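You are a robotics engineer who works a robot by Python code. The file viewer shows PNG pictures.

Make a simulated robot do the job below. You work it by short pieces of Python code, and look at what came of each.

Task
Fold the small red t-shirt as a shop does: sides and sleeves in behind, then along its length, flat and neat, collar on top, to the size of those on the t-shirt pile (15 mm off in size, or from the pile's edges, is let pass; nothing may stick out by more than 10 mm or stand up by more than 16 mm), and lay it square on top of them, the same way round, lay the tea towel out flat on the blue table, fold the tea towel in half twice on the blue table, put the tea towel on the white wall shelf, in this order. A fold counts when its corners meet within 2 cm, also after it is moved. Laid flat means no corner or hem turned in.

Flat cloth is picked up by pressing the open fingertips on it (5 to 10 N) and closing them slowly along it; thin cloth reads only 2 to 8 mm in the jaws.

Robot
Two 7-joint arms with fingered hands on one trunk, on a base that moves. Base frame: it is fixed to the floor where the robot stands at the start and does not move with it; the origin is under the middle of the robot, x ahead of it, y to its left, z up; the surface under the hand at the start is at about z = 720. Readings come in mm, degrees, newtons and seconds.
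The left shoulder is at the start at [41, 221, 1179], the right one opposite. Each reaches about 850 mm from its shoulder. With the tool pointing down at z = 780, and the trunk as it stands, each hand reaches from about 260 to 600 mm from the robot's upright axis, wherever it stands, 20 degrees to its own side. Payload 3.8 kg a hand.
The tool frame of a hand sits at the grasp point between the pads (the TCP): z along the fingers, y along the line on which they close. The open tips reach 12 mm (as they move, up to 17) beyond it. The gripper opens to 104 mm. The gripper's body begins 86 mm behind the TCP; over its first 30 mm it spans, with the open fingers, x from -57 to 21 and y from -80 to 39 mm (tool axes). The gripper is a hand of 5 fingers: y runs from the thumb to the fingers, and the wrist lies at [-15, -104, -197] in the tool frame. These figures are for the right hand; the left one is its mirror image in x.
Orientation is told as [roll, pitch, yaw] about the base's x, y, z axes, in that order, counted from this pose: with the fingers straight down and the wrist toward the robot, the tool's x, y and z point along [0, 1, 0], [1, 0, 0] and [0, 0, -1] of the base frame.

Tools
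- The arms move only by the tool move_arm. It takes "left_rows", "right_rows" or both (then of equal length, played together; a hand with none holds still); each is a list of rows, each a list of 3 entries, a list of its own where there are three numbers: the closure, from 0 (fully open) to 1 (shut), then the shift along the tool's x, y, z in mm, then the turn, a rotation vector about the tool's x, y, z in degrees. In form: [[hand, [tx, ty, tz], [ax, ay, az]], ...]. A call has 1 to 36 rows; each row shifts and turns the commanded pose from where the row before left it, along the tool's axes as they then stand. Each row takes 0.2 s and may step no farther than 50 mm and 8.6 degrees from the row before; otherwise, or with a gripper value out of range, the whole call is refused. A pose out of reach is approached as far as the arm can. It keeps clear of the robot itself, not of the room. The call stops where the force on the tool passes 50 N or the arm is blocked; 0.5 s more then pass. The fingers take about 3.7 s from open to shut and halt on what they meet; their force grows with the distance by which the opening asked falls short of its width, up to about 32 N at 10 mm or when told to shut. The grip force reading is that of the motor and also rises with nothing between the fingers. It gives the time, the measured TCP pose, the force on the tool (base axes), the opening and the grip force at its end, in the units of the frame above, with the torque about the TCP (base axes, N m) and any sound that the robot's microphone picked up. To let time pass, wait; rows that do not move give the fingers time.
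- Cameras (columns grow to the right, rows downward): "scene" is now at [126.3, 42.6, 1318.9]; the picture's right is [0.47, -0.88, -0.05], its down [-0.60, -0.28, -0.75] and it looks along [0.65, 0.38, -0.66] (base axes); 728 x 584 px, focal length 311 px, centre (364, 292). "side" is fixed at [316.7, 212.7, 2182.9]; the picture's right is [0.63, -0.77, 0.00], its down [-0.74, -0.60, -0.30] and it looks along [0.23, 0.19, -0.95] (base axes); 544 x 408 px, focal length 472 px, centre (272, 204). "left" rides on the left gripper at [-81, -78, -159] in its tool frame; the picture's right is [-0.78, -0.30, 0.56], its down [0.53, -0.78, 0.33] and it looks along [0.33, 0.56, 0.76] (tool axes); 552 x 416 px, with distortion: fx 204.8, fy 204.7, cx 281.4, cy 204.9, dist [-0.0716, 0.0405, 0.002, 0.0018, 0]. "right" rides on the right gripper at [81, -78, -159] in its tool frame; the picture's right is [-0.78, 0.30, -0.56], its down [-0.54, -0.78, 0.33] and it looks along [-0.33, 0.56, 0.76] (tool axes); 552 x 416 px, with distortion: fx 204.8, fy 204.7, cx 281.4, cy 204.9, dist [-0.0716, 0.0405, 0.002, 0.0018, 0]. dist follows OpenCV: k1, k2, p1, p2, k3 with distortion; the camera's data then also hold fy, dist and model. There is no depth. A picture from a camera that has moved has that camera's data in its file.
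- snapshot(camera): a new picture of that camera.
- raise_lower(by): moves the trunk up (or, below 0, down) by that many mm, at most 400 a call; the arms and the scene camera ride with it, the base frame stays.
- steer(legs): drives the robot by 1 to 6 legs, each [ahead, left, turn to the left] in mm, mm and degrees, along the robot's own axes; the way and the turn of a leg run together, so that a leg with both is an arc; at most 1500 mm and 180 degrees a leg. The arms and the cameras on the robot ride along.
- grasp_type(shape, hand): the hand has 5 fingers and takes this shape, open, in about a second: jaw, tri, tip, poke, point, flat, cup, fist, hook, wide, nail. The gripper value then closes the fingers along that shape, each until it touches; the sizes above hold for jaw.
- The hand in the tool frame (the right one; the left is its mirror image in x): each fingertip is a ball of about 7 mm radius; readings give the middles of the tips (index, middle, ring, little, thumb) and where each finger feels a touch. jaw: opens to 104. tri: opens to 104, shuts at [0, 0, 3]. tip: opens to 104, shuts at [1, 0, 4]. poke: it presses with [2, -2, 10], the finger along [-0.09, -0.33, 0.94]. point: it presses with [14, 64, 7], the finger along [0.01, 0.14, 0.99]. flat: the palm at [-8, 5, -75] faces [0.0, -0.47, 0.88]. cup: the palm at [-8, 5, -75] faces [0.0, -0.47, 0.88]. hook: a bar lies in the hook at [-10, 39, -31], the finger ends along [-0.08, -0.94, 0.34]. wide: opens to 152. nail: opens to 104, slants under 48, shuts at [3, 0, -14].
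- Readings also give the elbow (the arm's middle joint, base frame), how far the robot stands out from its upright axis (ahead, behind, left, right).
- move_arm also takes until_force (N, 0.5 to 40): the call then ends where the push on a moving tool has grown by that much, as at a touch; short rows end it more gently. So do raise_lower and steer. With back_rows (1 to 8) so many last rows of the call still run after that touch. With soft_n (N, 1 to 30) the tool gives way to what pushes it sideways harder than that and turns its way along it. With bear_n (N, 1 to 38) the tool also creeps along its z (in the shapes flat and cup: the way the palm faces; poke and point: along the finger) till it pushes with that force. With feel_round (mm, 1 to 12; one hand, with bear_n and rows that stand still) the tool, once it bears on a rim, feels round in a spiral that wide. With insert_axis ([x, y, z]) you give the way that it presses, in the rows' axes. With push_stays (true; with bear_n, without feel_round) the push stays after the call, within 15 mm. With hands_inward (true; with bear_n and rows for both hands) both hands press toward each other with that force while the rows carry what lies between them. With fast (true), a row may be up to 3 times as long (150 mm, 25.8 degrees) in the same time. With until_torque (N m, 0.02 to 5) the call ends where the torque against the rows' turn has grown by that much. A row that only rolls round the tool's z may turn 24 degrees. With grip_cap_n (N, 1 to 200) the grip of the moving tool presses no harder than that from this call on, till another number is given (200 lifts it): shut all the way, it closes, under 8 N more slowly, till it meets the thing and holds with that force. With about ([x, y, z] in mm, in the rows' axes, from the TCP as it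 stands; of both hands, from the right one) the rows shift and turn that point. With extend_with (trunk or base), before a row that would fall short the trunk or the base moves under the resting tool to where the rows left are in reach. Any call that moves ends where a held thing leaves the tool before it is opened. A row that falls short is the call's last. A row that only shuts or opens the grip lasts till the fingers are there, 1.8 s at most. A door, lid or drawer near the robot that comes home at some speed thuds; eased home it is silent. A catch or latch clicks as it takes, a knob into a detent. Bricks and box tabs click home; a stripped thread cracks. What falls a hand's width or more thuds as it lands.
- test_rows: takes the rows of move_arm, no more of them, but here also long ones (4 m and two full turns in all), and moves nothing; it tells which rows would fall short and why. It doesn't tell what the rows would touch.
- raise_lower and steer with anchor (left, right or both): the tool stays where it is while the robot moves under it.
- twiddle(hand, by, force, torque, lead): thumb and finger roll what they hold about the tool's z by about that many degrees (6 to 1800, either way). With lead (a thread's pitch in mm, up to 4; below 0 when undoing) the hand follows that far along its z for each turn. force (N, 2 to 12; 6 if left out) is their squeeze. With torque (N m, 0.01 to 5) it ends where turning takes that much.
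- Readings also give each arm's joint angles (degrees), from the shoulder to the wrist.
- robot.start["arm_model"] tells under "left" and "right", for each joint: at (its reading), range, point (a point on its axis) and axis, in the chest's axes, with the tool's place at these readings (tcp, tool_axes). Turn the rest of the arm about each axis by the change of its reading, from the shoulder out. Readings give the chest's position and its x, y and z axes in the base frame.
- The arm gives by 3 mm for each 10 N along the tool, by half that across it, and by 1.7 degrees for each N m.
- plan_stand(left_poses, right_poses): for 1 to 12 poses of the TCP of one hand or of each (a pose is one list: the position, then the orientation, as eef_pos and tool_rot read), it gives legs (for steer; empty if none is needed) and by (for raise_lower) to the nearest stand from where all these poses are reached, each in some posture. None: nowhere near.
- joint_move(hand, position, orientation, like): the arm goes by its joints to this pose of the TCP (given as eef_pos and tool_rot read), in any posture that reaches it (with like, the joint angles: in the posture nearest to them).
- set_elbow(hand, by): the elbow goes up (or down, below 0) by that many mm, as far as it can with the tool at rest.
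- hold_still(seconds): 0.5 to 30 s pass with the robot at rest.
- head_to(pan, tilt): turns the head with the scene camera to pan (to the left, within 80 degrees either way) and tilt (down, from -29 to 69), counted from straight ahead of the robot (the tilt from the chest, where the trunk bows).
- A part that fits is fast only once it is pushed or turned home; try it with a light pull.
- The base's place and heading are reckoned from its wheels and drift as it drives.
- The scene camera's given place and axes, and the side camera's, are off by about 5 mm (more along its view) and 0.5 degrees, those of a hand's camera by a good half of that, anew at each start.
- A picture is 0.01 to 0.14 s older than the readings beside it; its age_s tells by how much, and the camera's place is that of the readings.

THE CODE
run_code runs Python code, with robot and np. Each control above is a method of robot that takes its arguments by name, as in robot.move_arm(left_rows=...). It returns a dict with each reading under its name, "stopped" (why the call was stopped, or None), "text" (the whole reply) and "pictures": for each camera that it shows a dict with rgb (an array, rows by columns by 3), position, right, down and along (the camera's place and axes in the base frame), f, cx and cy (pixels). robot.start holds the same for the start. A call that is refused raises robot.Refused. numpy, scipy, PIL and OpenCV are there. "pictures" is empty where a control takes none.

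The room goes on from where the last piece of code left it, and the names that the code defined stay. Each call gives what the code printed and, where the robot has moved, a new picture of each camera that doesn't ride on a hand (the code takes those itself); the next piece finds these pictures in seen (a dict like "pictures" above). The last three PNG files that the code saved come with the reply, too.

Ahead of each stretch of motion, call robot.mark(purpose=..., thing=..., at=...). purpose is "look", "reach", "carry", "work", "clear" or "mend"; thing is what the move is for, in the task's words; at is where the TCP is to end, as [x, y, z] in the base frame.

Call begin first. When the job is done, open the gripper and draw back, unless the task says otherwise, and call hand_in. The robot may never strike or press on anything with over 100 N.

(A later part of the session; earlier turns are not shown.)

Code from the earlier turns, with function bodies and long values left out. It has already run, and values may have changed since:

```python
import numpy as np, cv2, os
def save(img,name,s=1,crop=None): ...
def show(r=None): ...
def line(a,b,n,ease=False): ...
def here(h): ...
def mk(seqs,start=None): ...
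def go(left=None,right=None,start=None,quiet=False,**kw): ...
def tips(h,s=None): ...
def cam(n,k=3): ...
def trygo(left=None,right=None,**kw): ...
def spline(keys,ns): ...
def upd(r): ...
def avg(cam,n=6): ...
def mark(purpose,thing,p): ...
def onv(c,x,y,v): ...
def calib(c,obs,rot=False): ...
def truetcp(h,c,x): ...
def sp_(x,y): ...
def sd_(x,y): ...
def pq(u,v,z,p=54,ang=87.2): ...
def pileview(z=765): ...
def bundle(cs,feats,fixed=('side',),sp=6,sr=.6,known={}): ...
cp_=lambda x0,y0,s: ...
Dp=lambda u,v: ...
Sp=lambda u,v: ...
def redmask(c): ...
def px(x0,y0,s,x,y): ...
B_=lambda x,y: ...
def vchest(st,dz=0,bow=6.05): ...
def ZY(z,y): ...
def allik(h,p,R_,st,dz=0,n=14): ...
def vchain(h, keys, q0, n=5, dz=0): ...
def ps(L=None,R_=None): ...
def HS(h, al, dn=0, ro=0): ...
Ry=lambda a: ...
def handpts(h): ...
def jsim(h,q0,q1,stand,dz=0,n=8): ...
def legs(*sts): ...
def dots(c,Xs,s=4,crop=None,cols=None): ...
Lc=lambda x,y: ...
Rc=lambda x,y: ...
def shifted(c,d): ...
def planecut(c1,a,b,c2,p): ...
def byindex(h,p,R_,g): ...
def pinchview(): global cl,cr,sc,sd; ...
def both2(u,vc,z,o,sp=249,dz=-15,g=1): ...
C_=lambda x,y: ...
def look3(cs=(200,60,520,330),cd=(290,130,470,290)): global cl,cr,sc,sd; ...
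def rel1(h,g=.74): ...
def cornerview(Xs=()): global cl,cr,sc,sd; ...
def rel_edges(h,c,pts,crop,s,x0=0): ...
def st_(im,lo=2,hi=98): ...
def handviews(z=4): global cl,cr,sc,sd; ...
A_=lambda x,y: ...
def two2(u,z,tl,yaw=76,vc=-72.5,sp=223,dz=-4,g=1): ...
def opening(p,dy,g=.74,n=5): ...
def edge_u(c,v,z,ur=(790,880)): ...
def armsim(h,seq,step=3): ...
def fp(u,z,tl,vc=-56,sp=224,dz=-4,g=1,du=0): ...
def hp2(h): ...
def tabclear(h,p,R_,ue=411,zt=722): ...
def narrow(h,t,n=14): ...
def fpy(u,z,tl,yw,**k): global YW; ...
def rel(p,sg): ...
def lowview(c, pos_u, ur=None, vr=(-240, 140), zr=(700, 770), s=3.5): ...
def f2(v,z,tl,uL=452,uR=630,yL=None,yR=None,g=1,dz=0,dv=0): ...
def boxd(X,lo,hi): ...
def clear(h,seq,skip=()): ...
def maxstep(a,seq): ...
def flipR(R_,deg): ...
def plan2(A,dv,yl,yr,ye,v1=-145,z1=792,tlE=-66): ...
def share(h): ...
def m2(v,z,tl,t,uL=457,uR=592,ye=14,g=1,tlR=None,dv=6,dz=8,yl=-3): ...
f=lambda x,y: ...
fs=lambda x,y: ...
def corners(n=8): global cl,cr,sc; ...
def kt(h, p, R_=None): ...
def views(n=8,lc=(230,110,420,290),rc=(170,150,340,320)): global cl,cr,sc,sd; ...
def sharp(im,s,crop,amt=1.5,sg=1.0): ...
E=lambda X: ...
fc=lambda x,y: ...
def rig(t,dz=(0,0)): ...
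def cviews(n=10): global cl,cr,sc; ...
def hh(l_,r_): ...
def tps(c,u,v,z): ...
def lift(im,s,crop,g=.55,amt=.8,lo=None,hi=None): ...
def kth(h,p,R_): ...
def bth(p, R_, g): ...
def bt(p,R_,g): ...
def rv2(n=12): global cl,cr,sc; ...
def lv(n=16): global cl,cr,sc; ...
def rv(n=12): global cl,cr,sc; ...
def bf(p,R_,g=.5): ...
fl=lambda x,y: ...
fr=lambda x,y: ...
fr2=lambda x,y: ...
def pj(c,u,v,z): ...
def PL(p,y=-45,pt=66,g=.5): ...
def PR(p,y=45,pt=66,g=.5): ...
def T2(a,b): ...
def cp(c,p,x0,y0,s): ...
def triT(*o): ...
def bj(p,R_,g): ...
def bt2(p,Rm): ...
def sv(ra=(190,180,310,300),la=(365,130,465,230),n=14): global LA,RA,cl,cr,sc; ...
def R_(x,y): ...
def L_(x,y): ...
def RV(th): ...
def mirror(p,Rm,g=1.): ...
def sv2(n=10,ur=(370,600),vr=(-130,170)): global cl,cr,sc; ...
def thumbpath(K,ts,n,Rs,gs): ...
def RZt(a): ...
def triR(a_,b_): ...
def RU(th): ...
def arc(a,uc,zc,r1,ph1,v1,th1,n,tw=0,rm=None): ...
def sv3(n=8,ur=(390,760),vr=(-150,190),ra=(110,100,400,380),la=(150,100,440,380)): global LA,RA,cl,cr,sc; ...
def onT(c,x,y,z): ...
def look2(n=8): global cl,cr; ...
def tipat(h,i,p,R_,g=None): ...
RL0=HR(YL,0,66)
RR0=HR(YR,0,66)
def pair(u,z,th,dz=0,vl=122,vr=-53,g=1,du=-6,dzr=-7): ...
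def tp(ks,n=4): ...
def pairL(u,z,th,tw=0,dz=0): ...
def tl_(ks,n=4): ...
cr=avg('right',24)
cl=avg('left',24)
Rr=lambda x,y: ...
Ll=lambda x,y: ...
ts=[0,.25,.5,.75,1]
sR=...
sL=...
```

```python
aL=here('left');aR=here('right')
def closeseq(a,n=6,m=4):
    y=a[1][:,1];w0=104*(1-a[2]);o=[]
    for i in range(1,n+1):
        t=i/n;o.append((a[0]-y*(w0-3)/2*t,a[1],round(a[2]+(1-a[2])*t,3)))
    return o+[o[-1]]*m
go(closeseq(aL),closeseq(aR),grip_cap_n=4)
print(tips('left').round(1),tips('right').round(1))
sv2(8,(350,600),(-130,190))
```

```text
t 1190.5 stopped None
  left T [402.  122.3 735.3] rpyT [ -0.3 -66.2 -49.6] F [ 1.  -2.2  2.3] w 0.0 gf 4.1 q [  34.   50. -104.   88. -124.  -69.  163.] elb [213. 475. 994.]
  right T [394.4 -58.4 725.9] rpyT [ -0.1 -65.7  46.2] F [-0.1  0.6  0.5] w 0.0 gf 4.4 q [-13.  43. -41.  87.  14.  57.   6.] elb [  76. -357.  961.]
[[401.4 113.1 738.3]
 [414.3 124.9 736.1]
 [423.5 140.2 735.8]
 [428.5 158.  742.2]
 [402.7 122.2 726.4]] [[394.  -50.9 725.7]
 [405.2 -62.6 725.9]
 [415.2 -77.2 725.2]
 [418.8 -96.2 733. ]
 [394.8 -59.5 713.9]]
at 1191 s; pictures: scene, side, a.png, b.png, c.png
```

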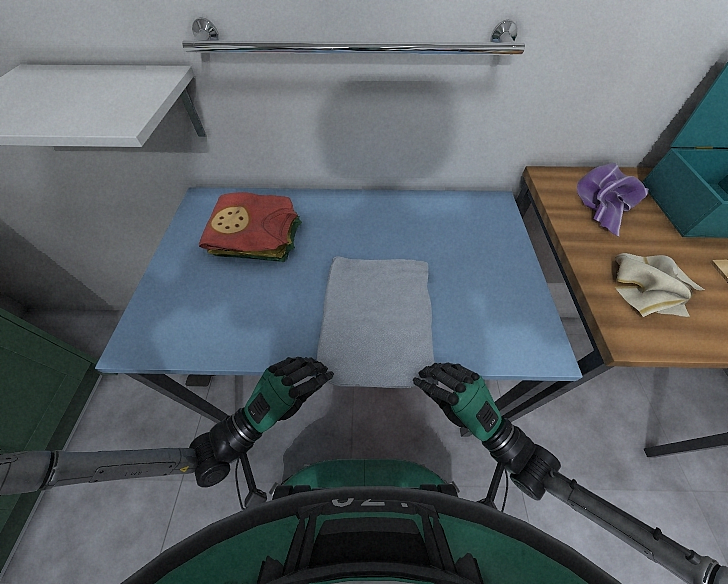

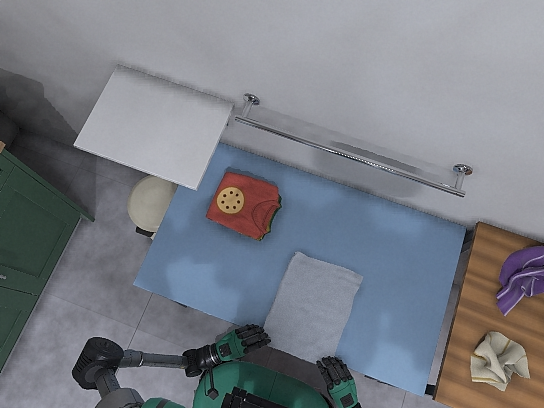

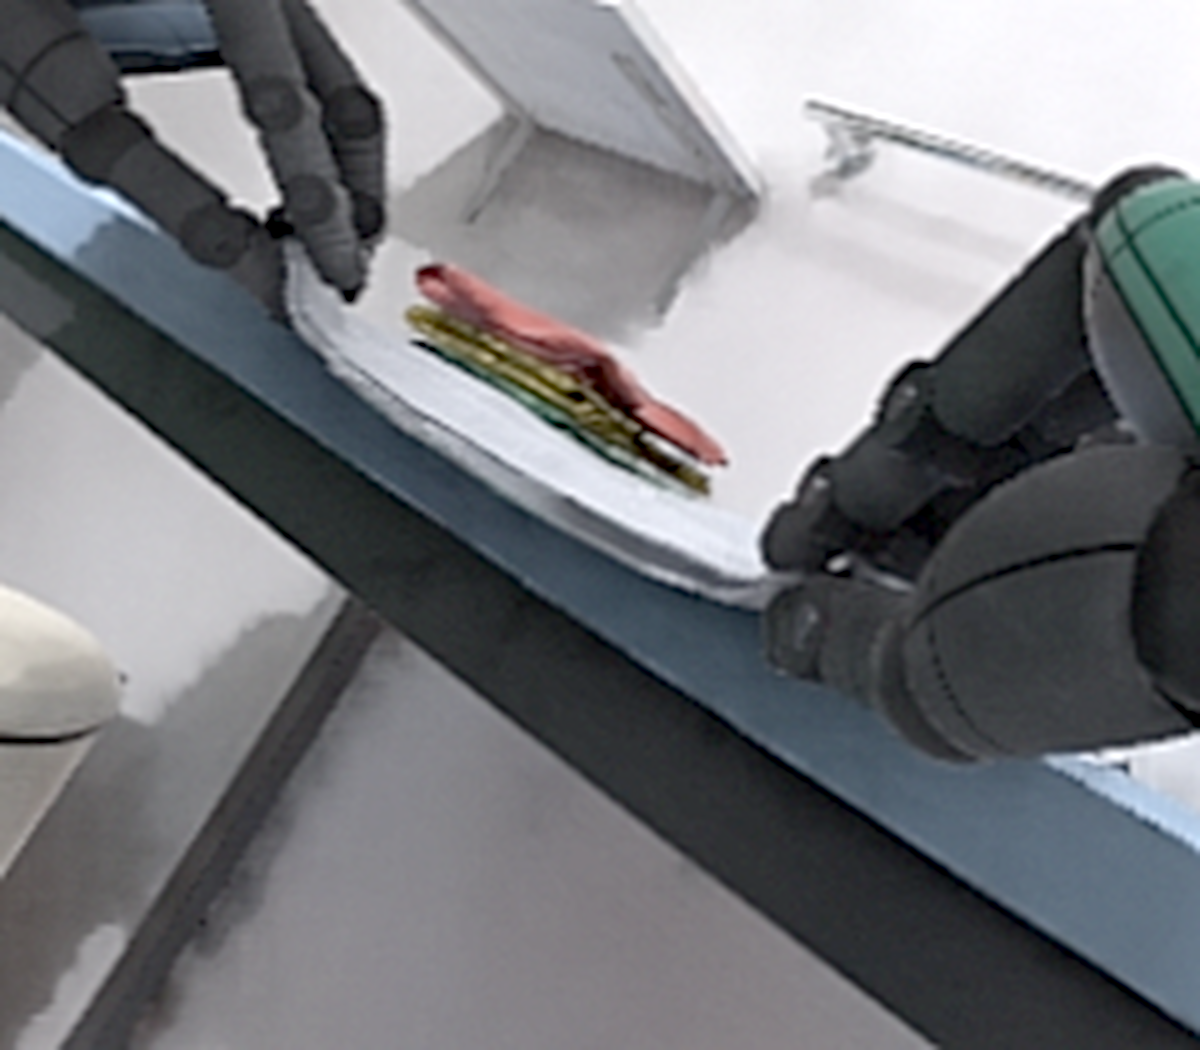

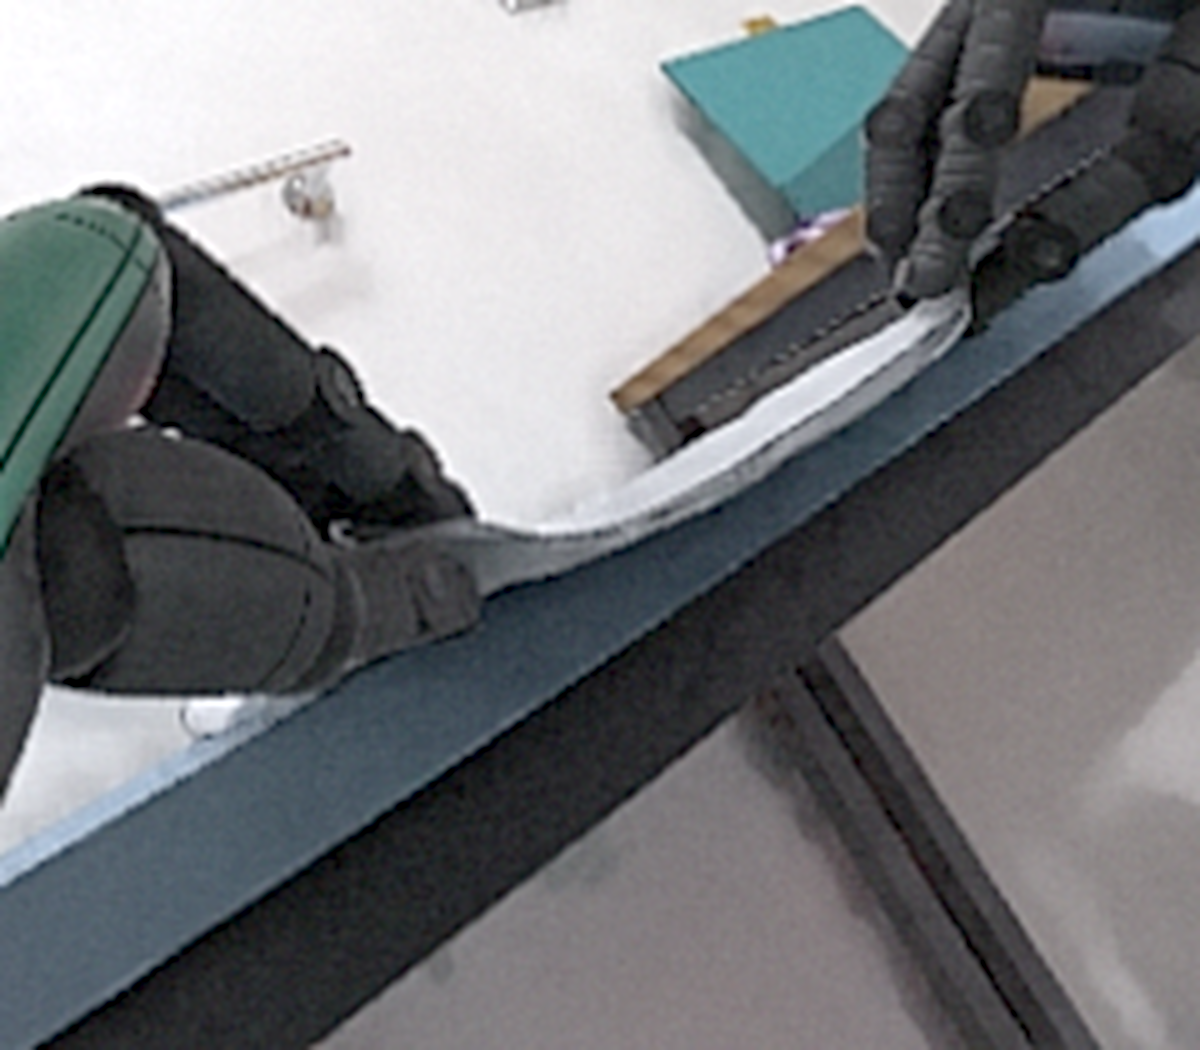

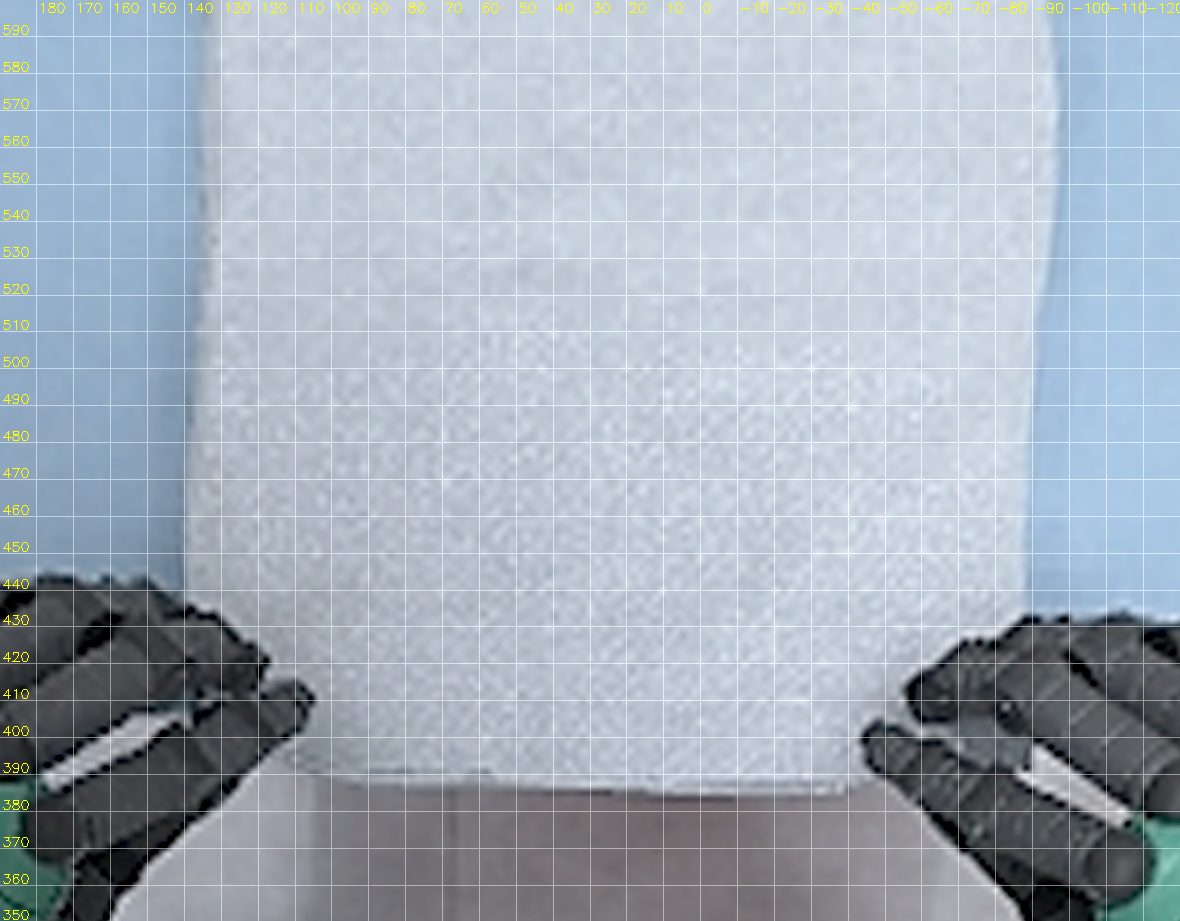

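```python
def pair(u,z,th,dz=0,vl=124,vr=-59,g=1,du=-7,dzr=-9):
    return (np.array([u,vl,z-dz]),RV(th)@RL0,g),(np.array([u+du,vr,z+dzr-dz]),RV(th)@RR0,g)
def two(ks,ns):
    return spline([here('left')]+[k[0] for k in ks],ns),spline([here('right')]+[k[1] for k in ks],ns)
sL,sR=two([pair(398,765,14),pair(362,820,45)],[4,6])
print(maxstep(here('left'),sL),maxstep(here('right'),sR))
mark('work','tea towel',np.array([362,124,1000]))
if trygo(sL,sR):
    cr=avg('right',2);cl=avg('left',2)
    save(np.hstack([lift(cl['rgb'],2,(180,100,552,416),.7,.5),lift(cr['rgb'],2,(0,100,372,416),.7,.5)]),'a.png')
```

```text
(np.float64(13.8), np.float64(5.2)) (np.float64(13.8), np.float64(5.2))
t 1192.9 stopped None
  left T [361.9 123.7 820.2] rpyT [-37.6 -27.1 -20.3] F [ 0.7 -1.5  0.4] w 0.0 gf 4.3 q [  42.   77. -101.  131.  -92.  -26.  168.] elb [ 170.  549. 1105.]
  right T [354.9 -59.6 811.1] rpyT [ 34.6 -26.7  19.2] F [-0.8  0.4  0. ] w 0.0 gf 4.3 q [-42.  66. -14. 132.  47.  10.  15.] elb [  57. -437. 1080.]
at 1193 s; pictures: scene, side, a.png
```

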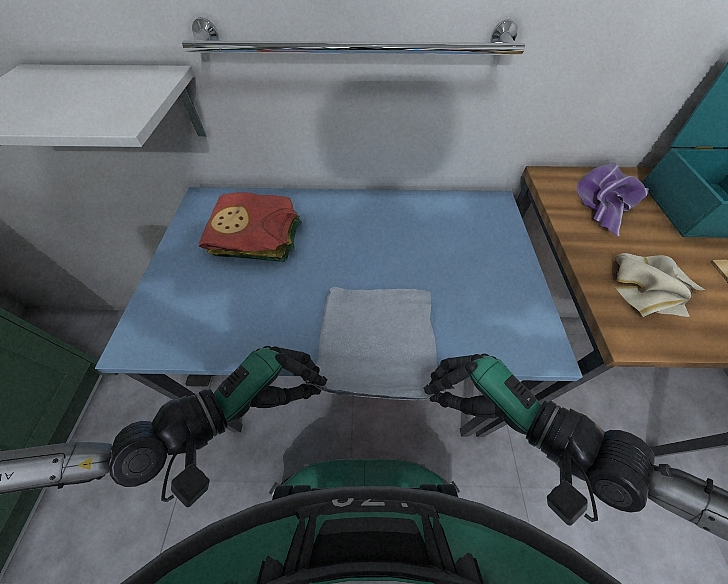

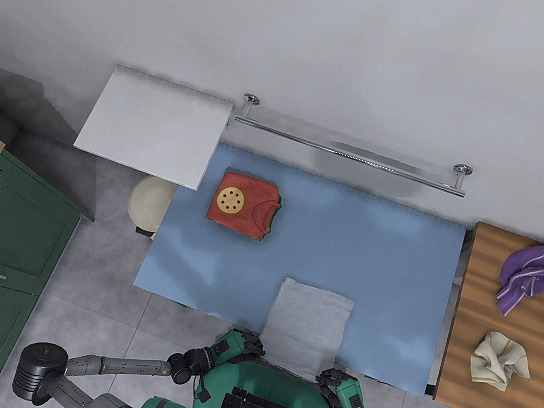

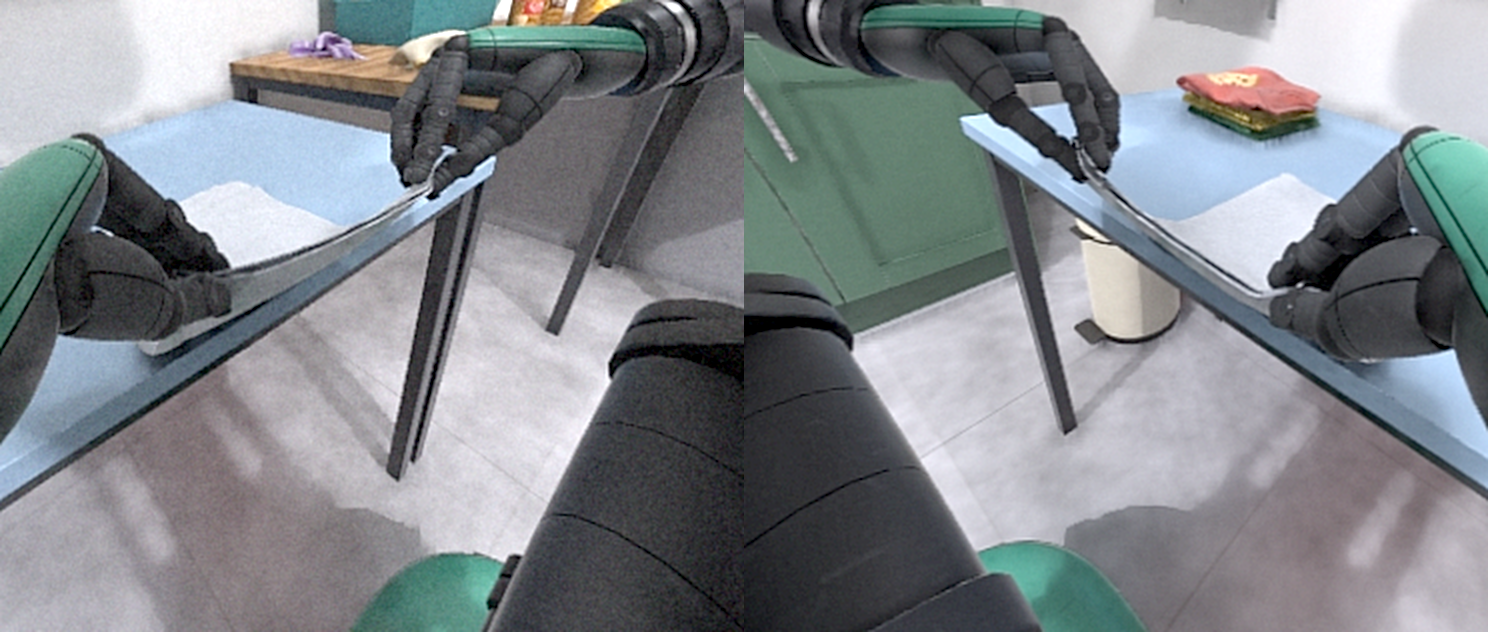

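```python
print(tp([pair(400,820,50),pair(500,850,57),pair(612,852,60),pair(555,850,50),pair(480,815,25),pair(422,745,0)],5))
r=upd(robot.raise_lower(by=180));show()
cr=avg('right',2);cl=avg('left',2)
save(np.hstack([lift(cl['rgb'],2,(180,100,552,416),.7,.5),lift(cr['rgb'],2,(0,100,372,416),.7,.5)]),'a.png')
```

```text
every row is in reach
t 1195.8 stopped None
  left T [361.7 123.3 998. ] rpyT [-37.6 -27.1 -20.3] F [ 0.8 -1.8  0.4] w 0.0 gf 3.8 q [ 25.  74. -85. 126. -95. -21. 172.] elb [ 139.  543. 1273.]
  right T [355.5 -60.1 989.9] rpyT [ 34.7 -26.8  19.1] F [-0.3  0.4  0.2] w 0.0 gf 3.8 q [-37.  65. -20. 128.  37.   8.  27.] elb [  43. -433. 1246.]
at 1196 s; pictures: scene, side, a.png
```

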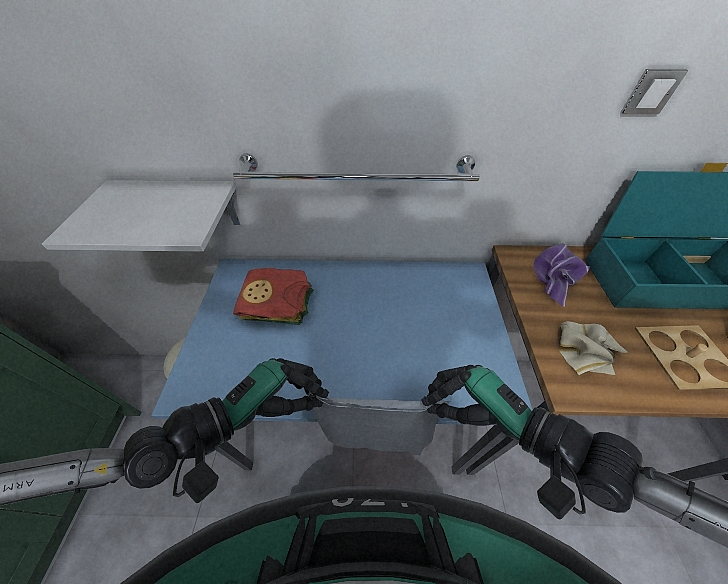

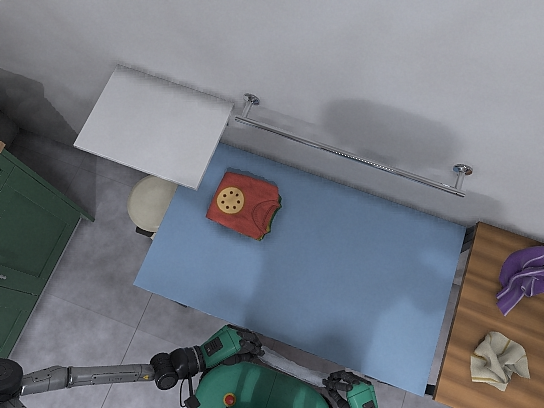

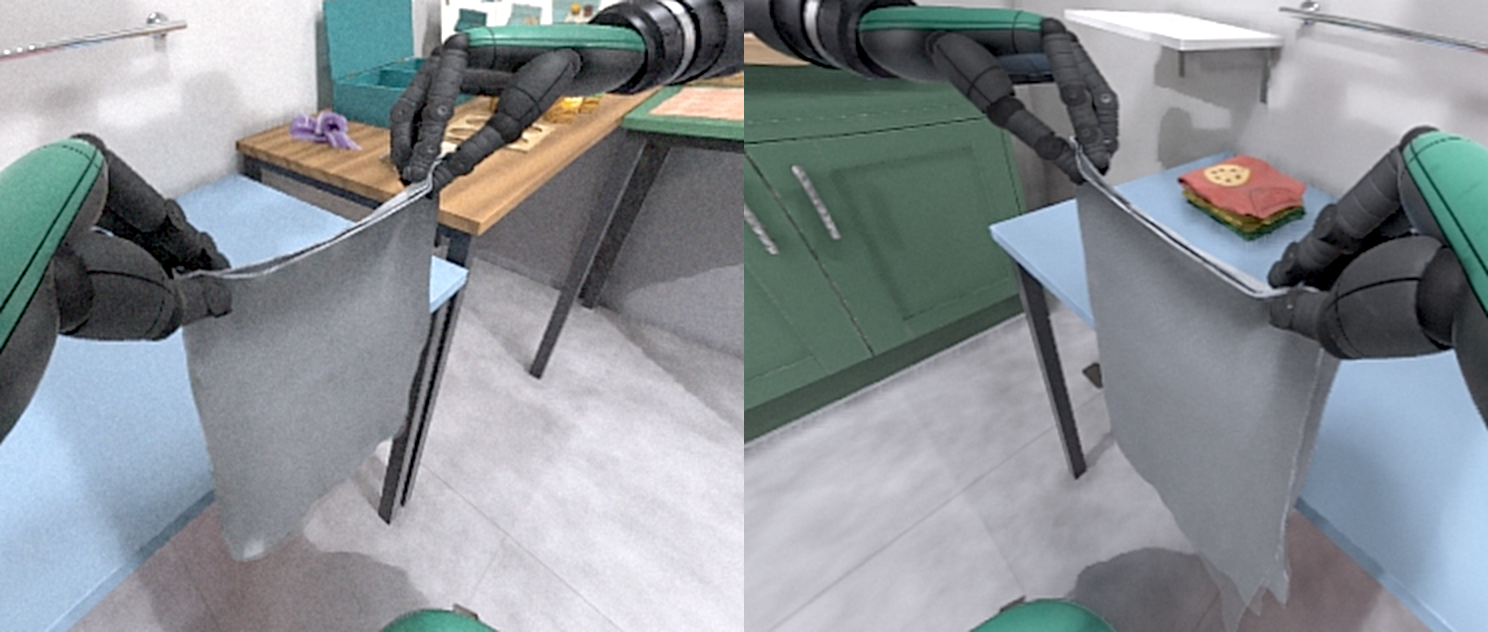

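```python
mark('work','tea towel',np.array([362,124,820]))
r=upd(robot.raise_lower(by=-180));show()
cr=cam('right',1);cl=cam('left',1)
save(np.hstack([lift(cl['rgb'],2,(180,100,552,416),.7,.5),lift(cr['rgb'],2,(0,100,372,416),.7,.5)]),'a.png')
print(tp([pair(400,820,50),pair(500,850,57),pair(612,852,60),pair(555,850,50),pair(480,815,25),pair(422,745,0)],5))
```

```text
t 1199.0 stopped None
  left T [361.4 123.4 820.9] rpyT [-37.6 -27.3 -20.3] F [ 0.7 -1.6  0.4] w 0.0 gf 4.5 q [ 13.  77. -70. 131. -97. -21. 169.] elb [ 141.  548. 1092.]
  right T [355. -60. 812.] rpyT [ 34.7 -26.9  18.7] F [-0.2  0.5  0.3] w 0.0 gf 3.8 q [-43.  63. -12. 132.  36.   9.  25.] elb [  45. -431. 1073.]
every row is in reach
at 1199 s; pictures: scene, side, a.png
```

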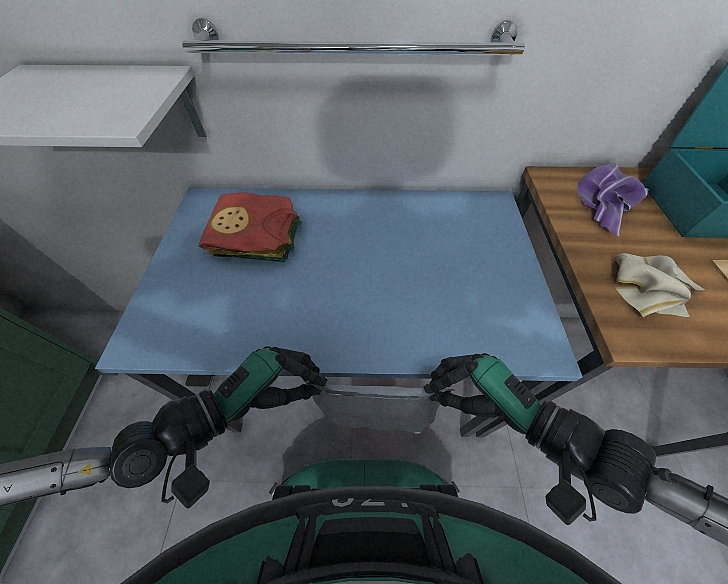

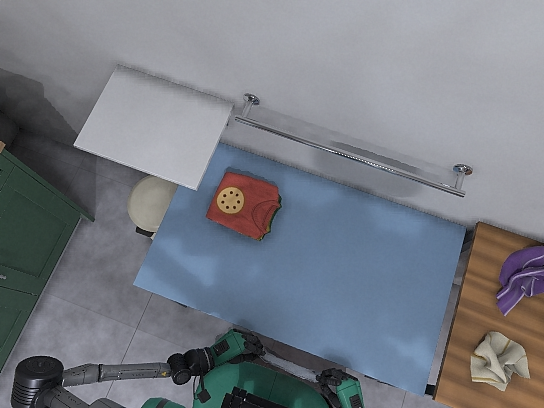

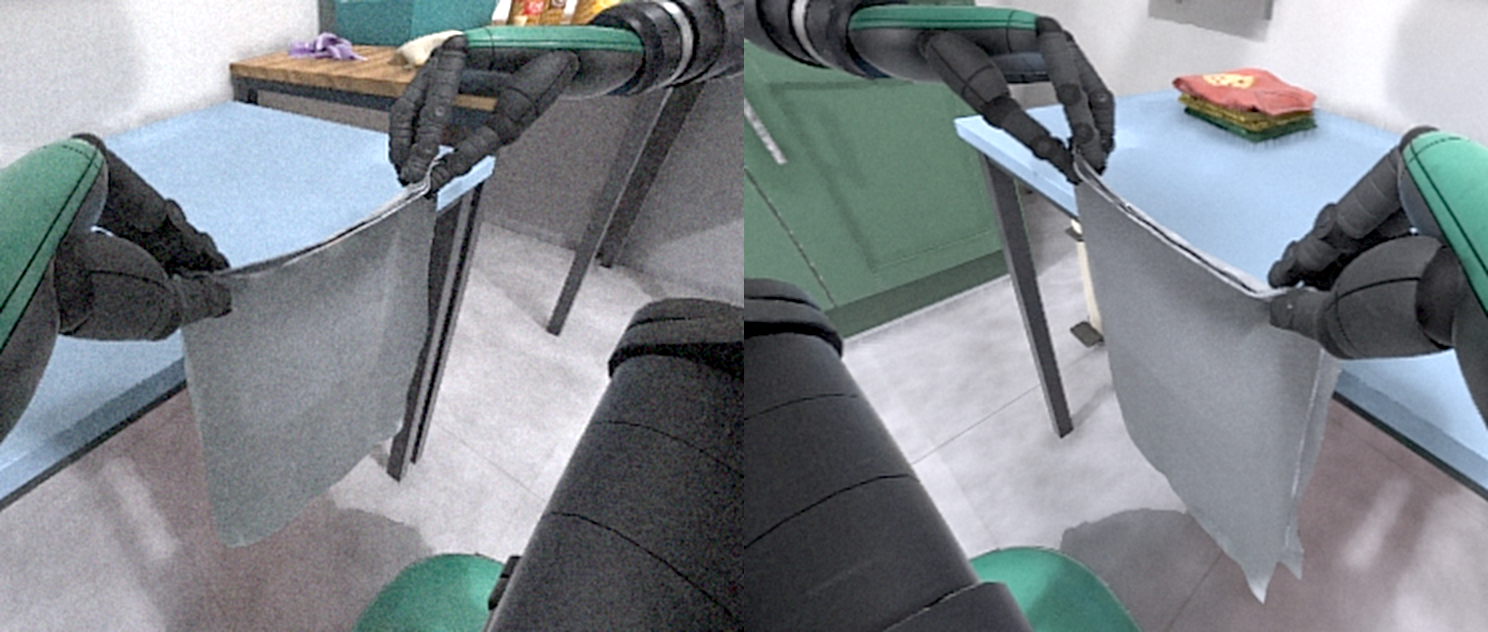

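```python
sL,sR=two([pair(405,818,50),pair(500,822,57),pair(600,845,60)],[5,8,10])
print(maxstep(here('left'),sL),maxstep(here('right'),sR),clear('left',sL))
mark('work','tea towel',sL[-1][0])
if trygo(sL,sR):
    sv3(6,(370,760),(-150,190),(0,130,330,416),(220,130,552,416))
```

```text
(np.float64(12.6), np.float64(1.0)) (np.float64(12.7), np.float64(1.1)) {'pile': (67, 22, 5), 'table': (84, 4, 1)}
t 1204.3 stopped None
  left T [600.7 123.3 843.6] rpyT [-42.6 -13.6 -18.7] F [ 0.4 -1.3  0.2] w 0.0 gf 3.7 q [ 47.  52. -66.  95. -72.  19. 174.] elb [ 262.  486. 1040.]
  right T [593.5 -59.  834. ] rpyT [ 39.7 -12.1  17.7] F [-0.4  0.1  0.3] w 0.0 gf 4.1 q [  93.   56. -126.   98.   51.   11.   72.] elb [ 312. -398. 1155.]
at 1205 s; pictures: scene, side, a.png, b.png, c.png
```

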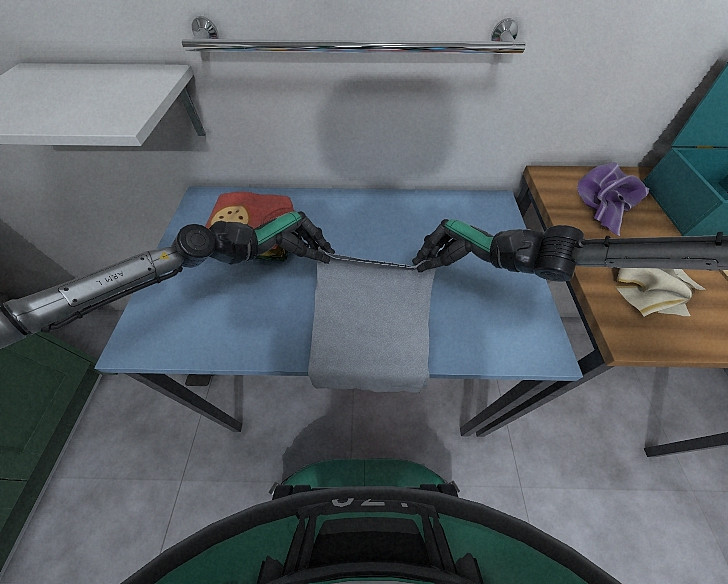

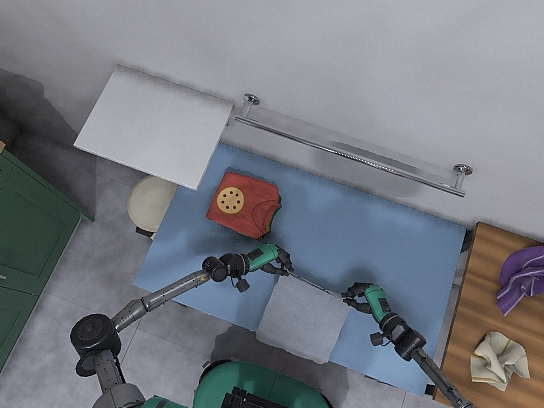

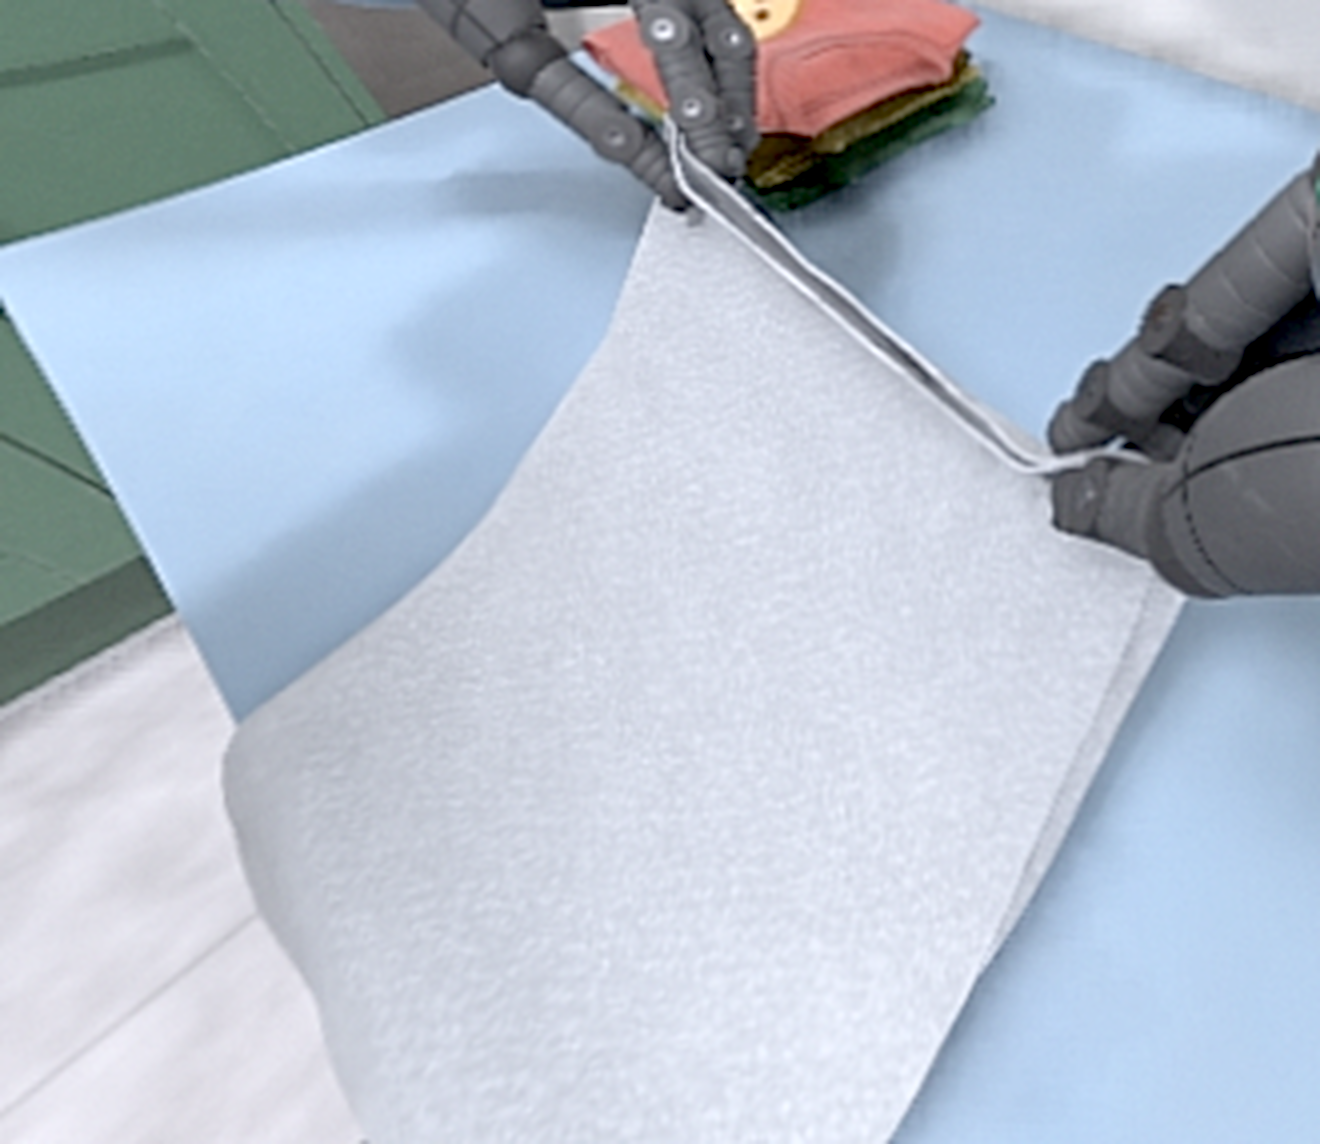

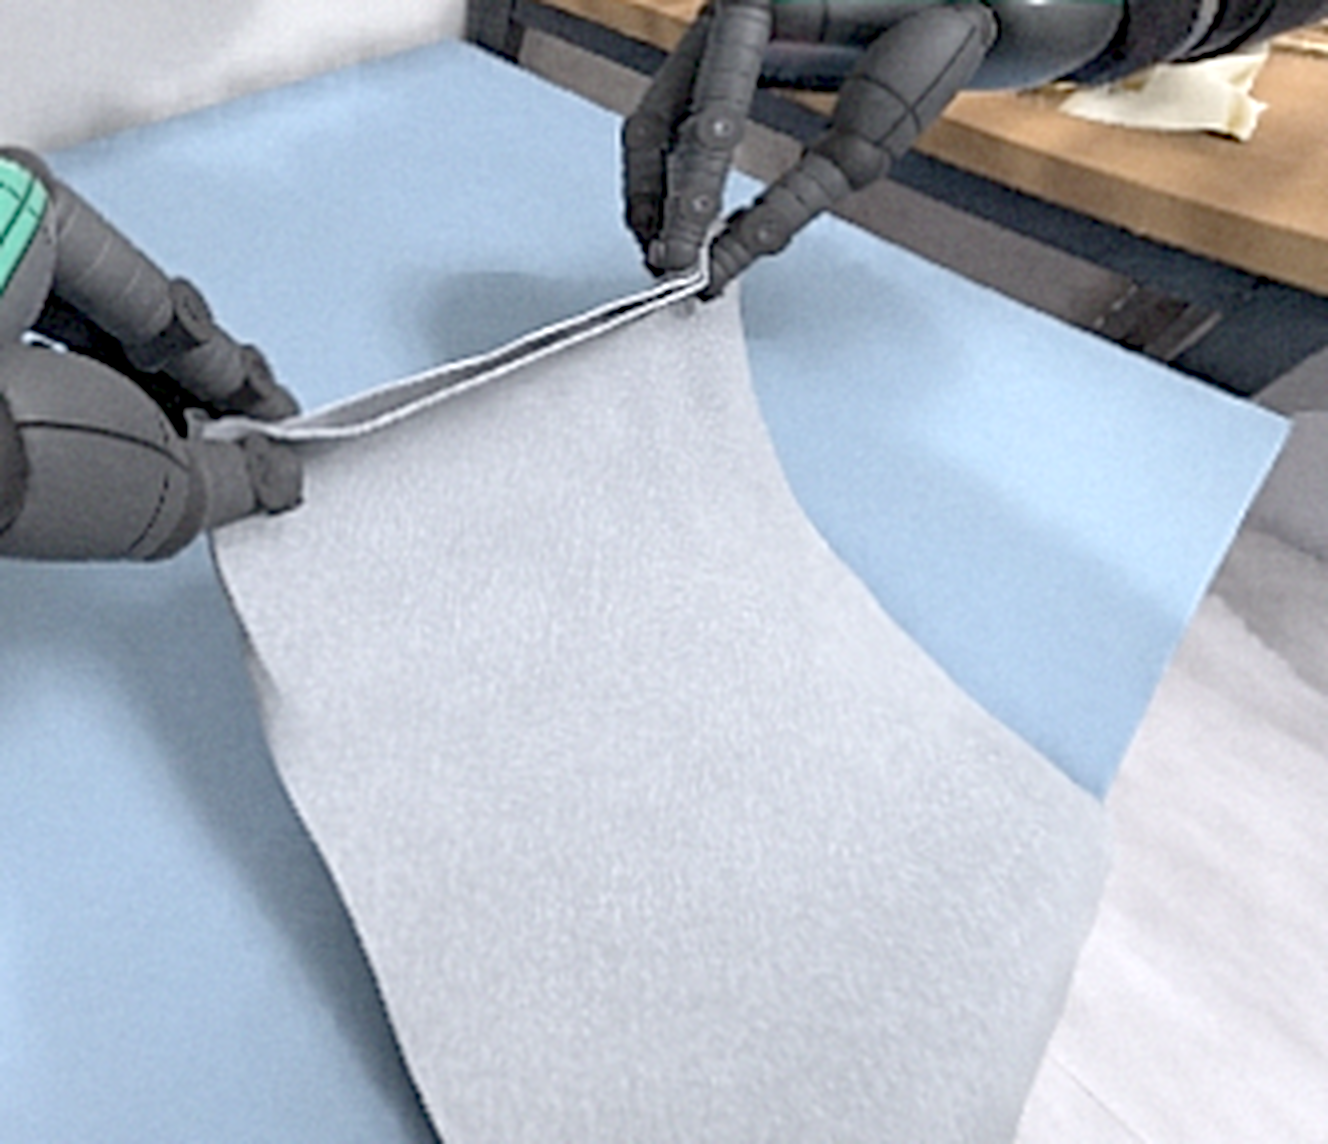

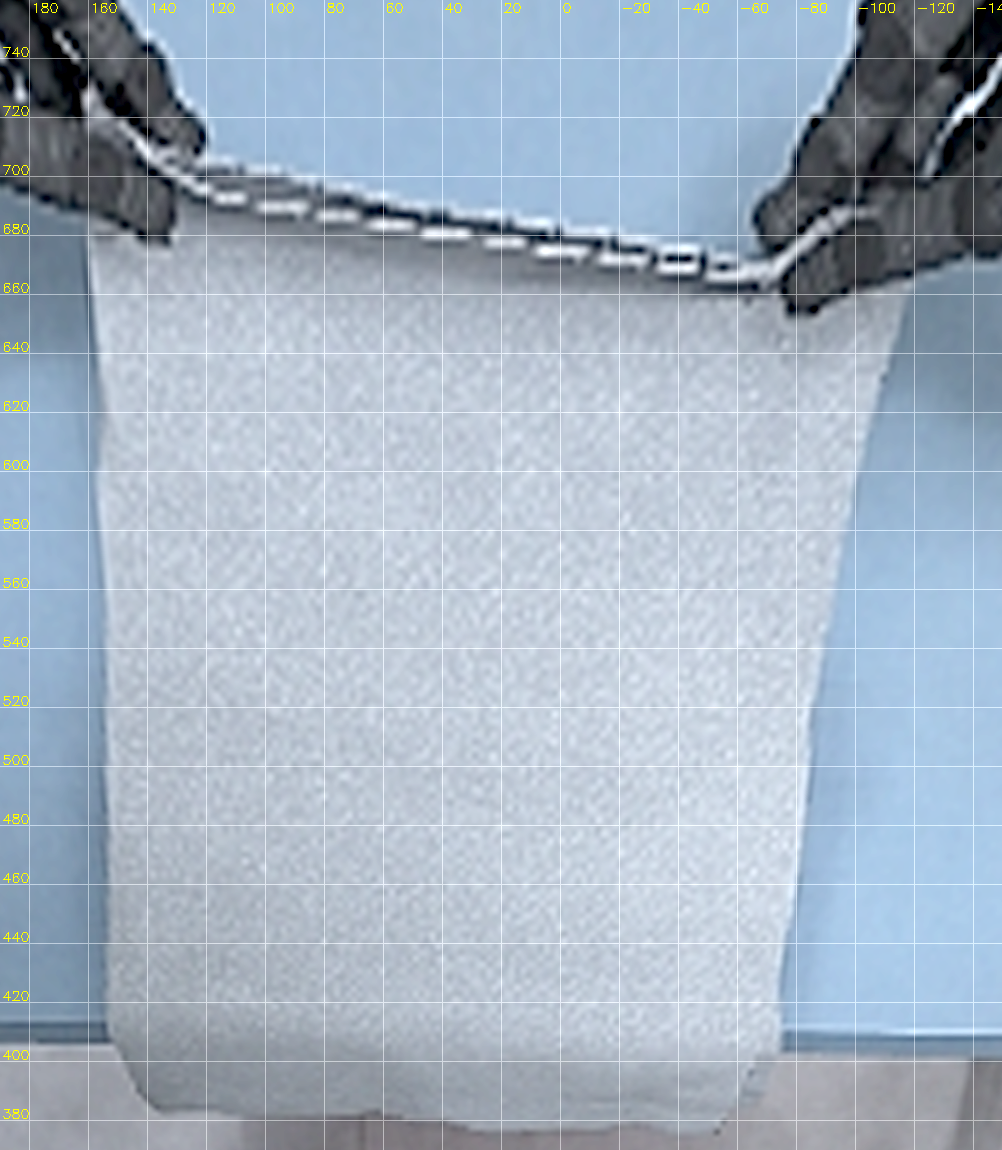

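```python
aL=here('left');aR=here('right')
kL=(np.array([636,123,845.]),RU(6)@RV(62)@RL0,1);kR=(np.array([635,-59,840.]),RU(-4)@RV(62)@RR0,1)
if trygo(line(aL,kL,6,True),line(aR,kR,6,True)):
    sv3(6,(370,760),(-150,190),(0,130,330,416),(220,130,552,416))
```

```text
t 1206.1 stopped None
  left T [636.  122.7 845.2] rpyT [-38.2  -9.2 -19.8] F [ 0.7 -1.4  0.1] w 0.0 gf 3.9 q [ 74.  49. -95.  88. -57.  15. 172.] elb [ 318.  473. 1101.]
  right T [634.7 -57.9 839.7] rpyT [36.5 -8.9 17.9] F [-0.6  0.5 -0.2] w 0.0 gf 4.6 q [ 103.   45. -137.   90.   50.   12.   84.] elb [ 351. -362. 1189.]
at 1206 s; pictures: scene, side, a.png, b.png, c.png
```

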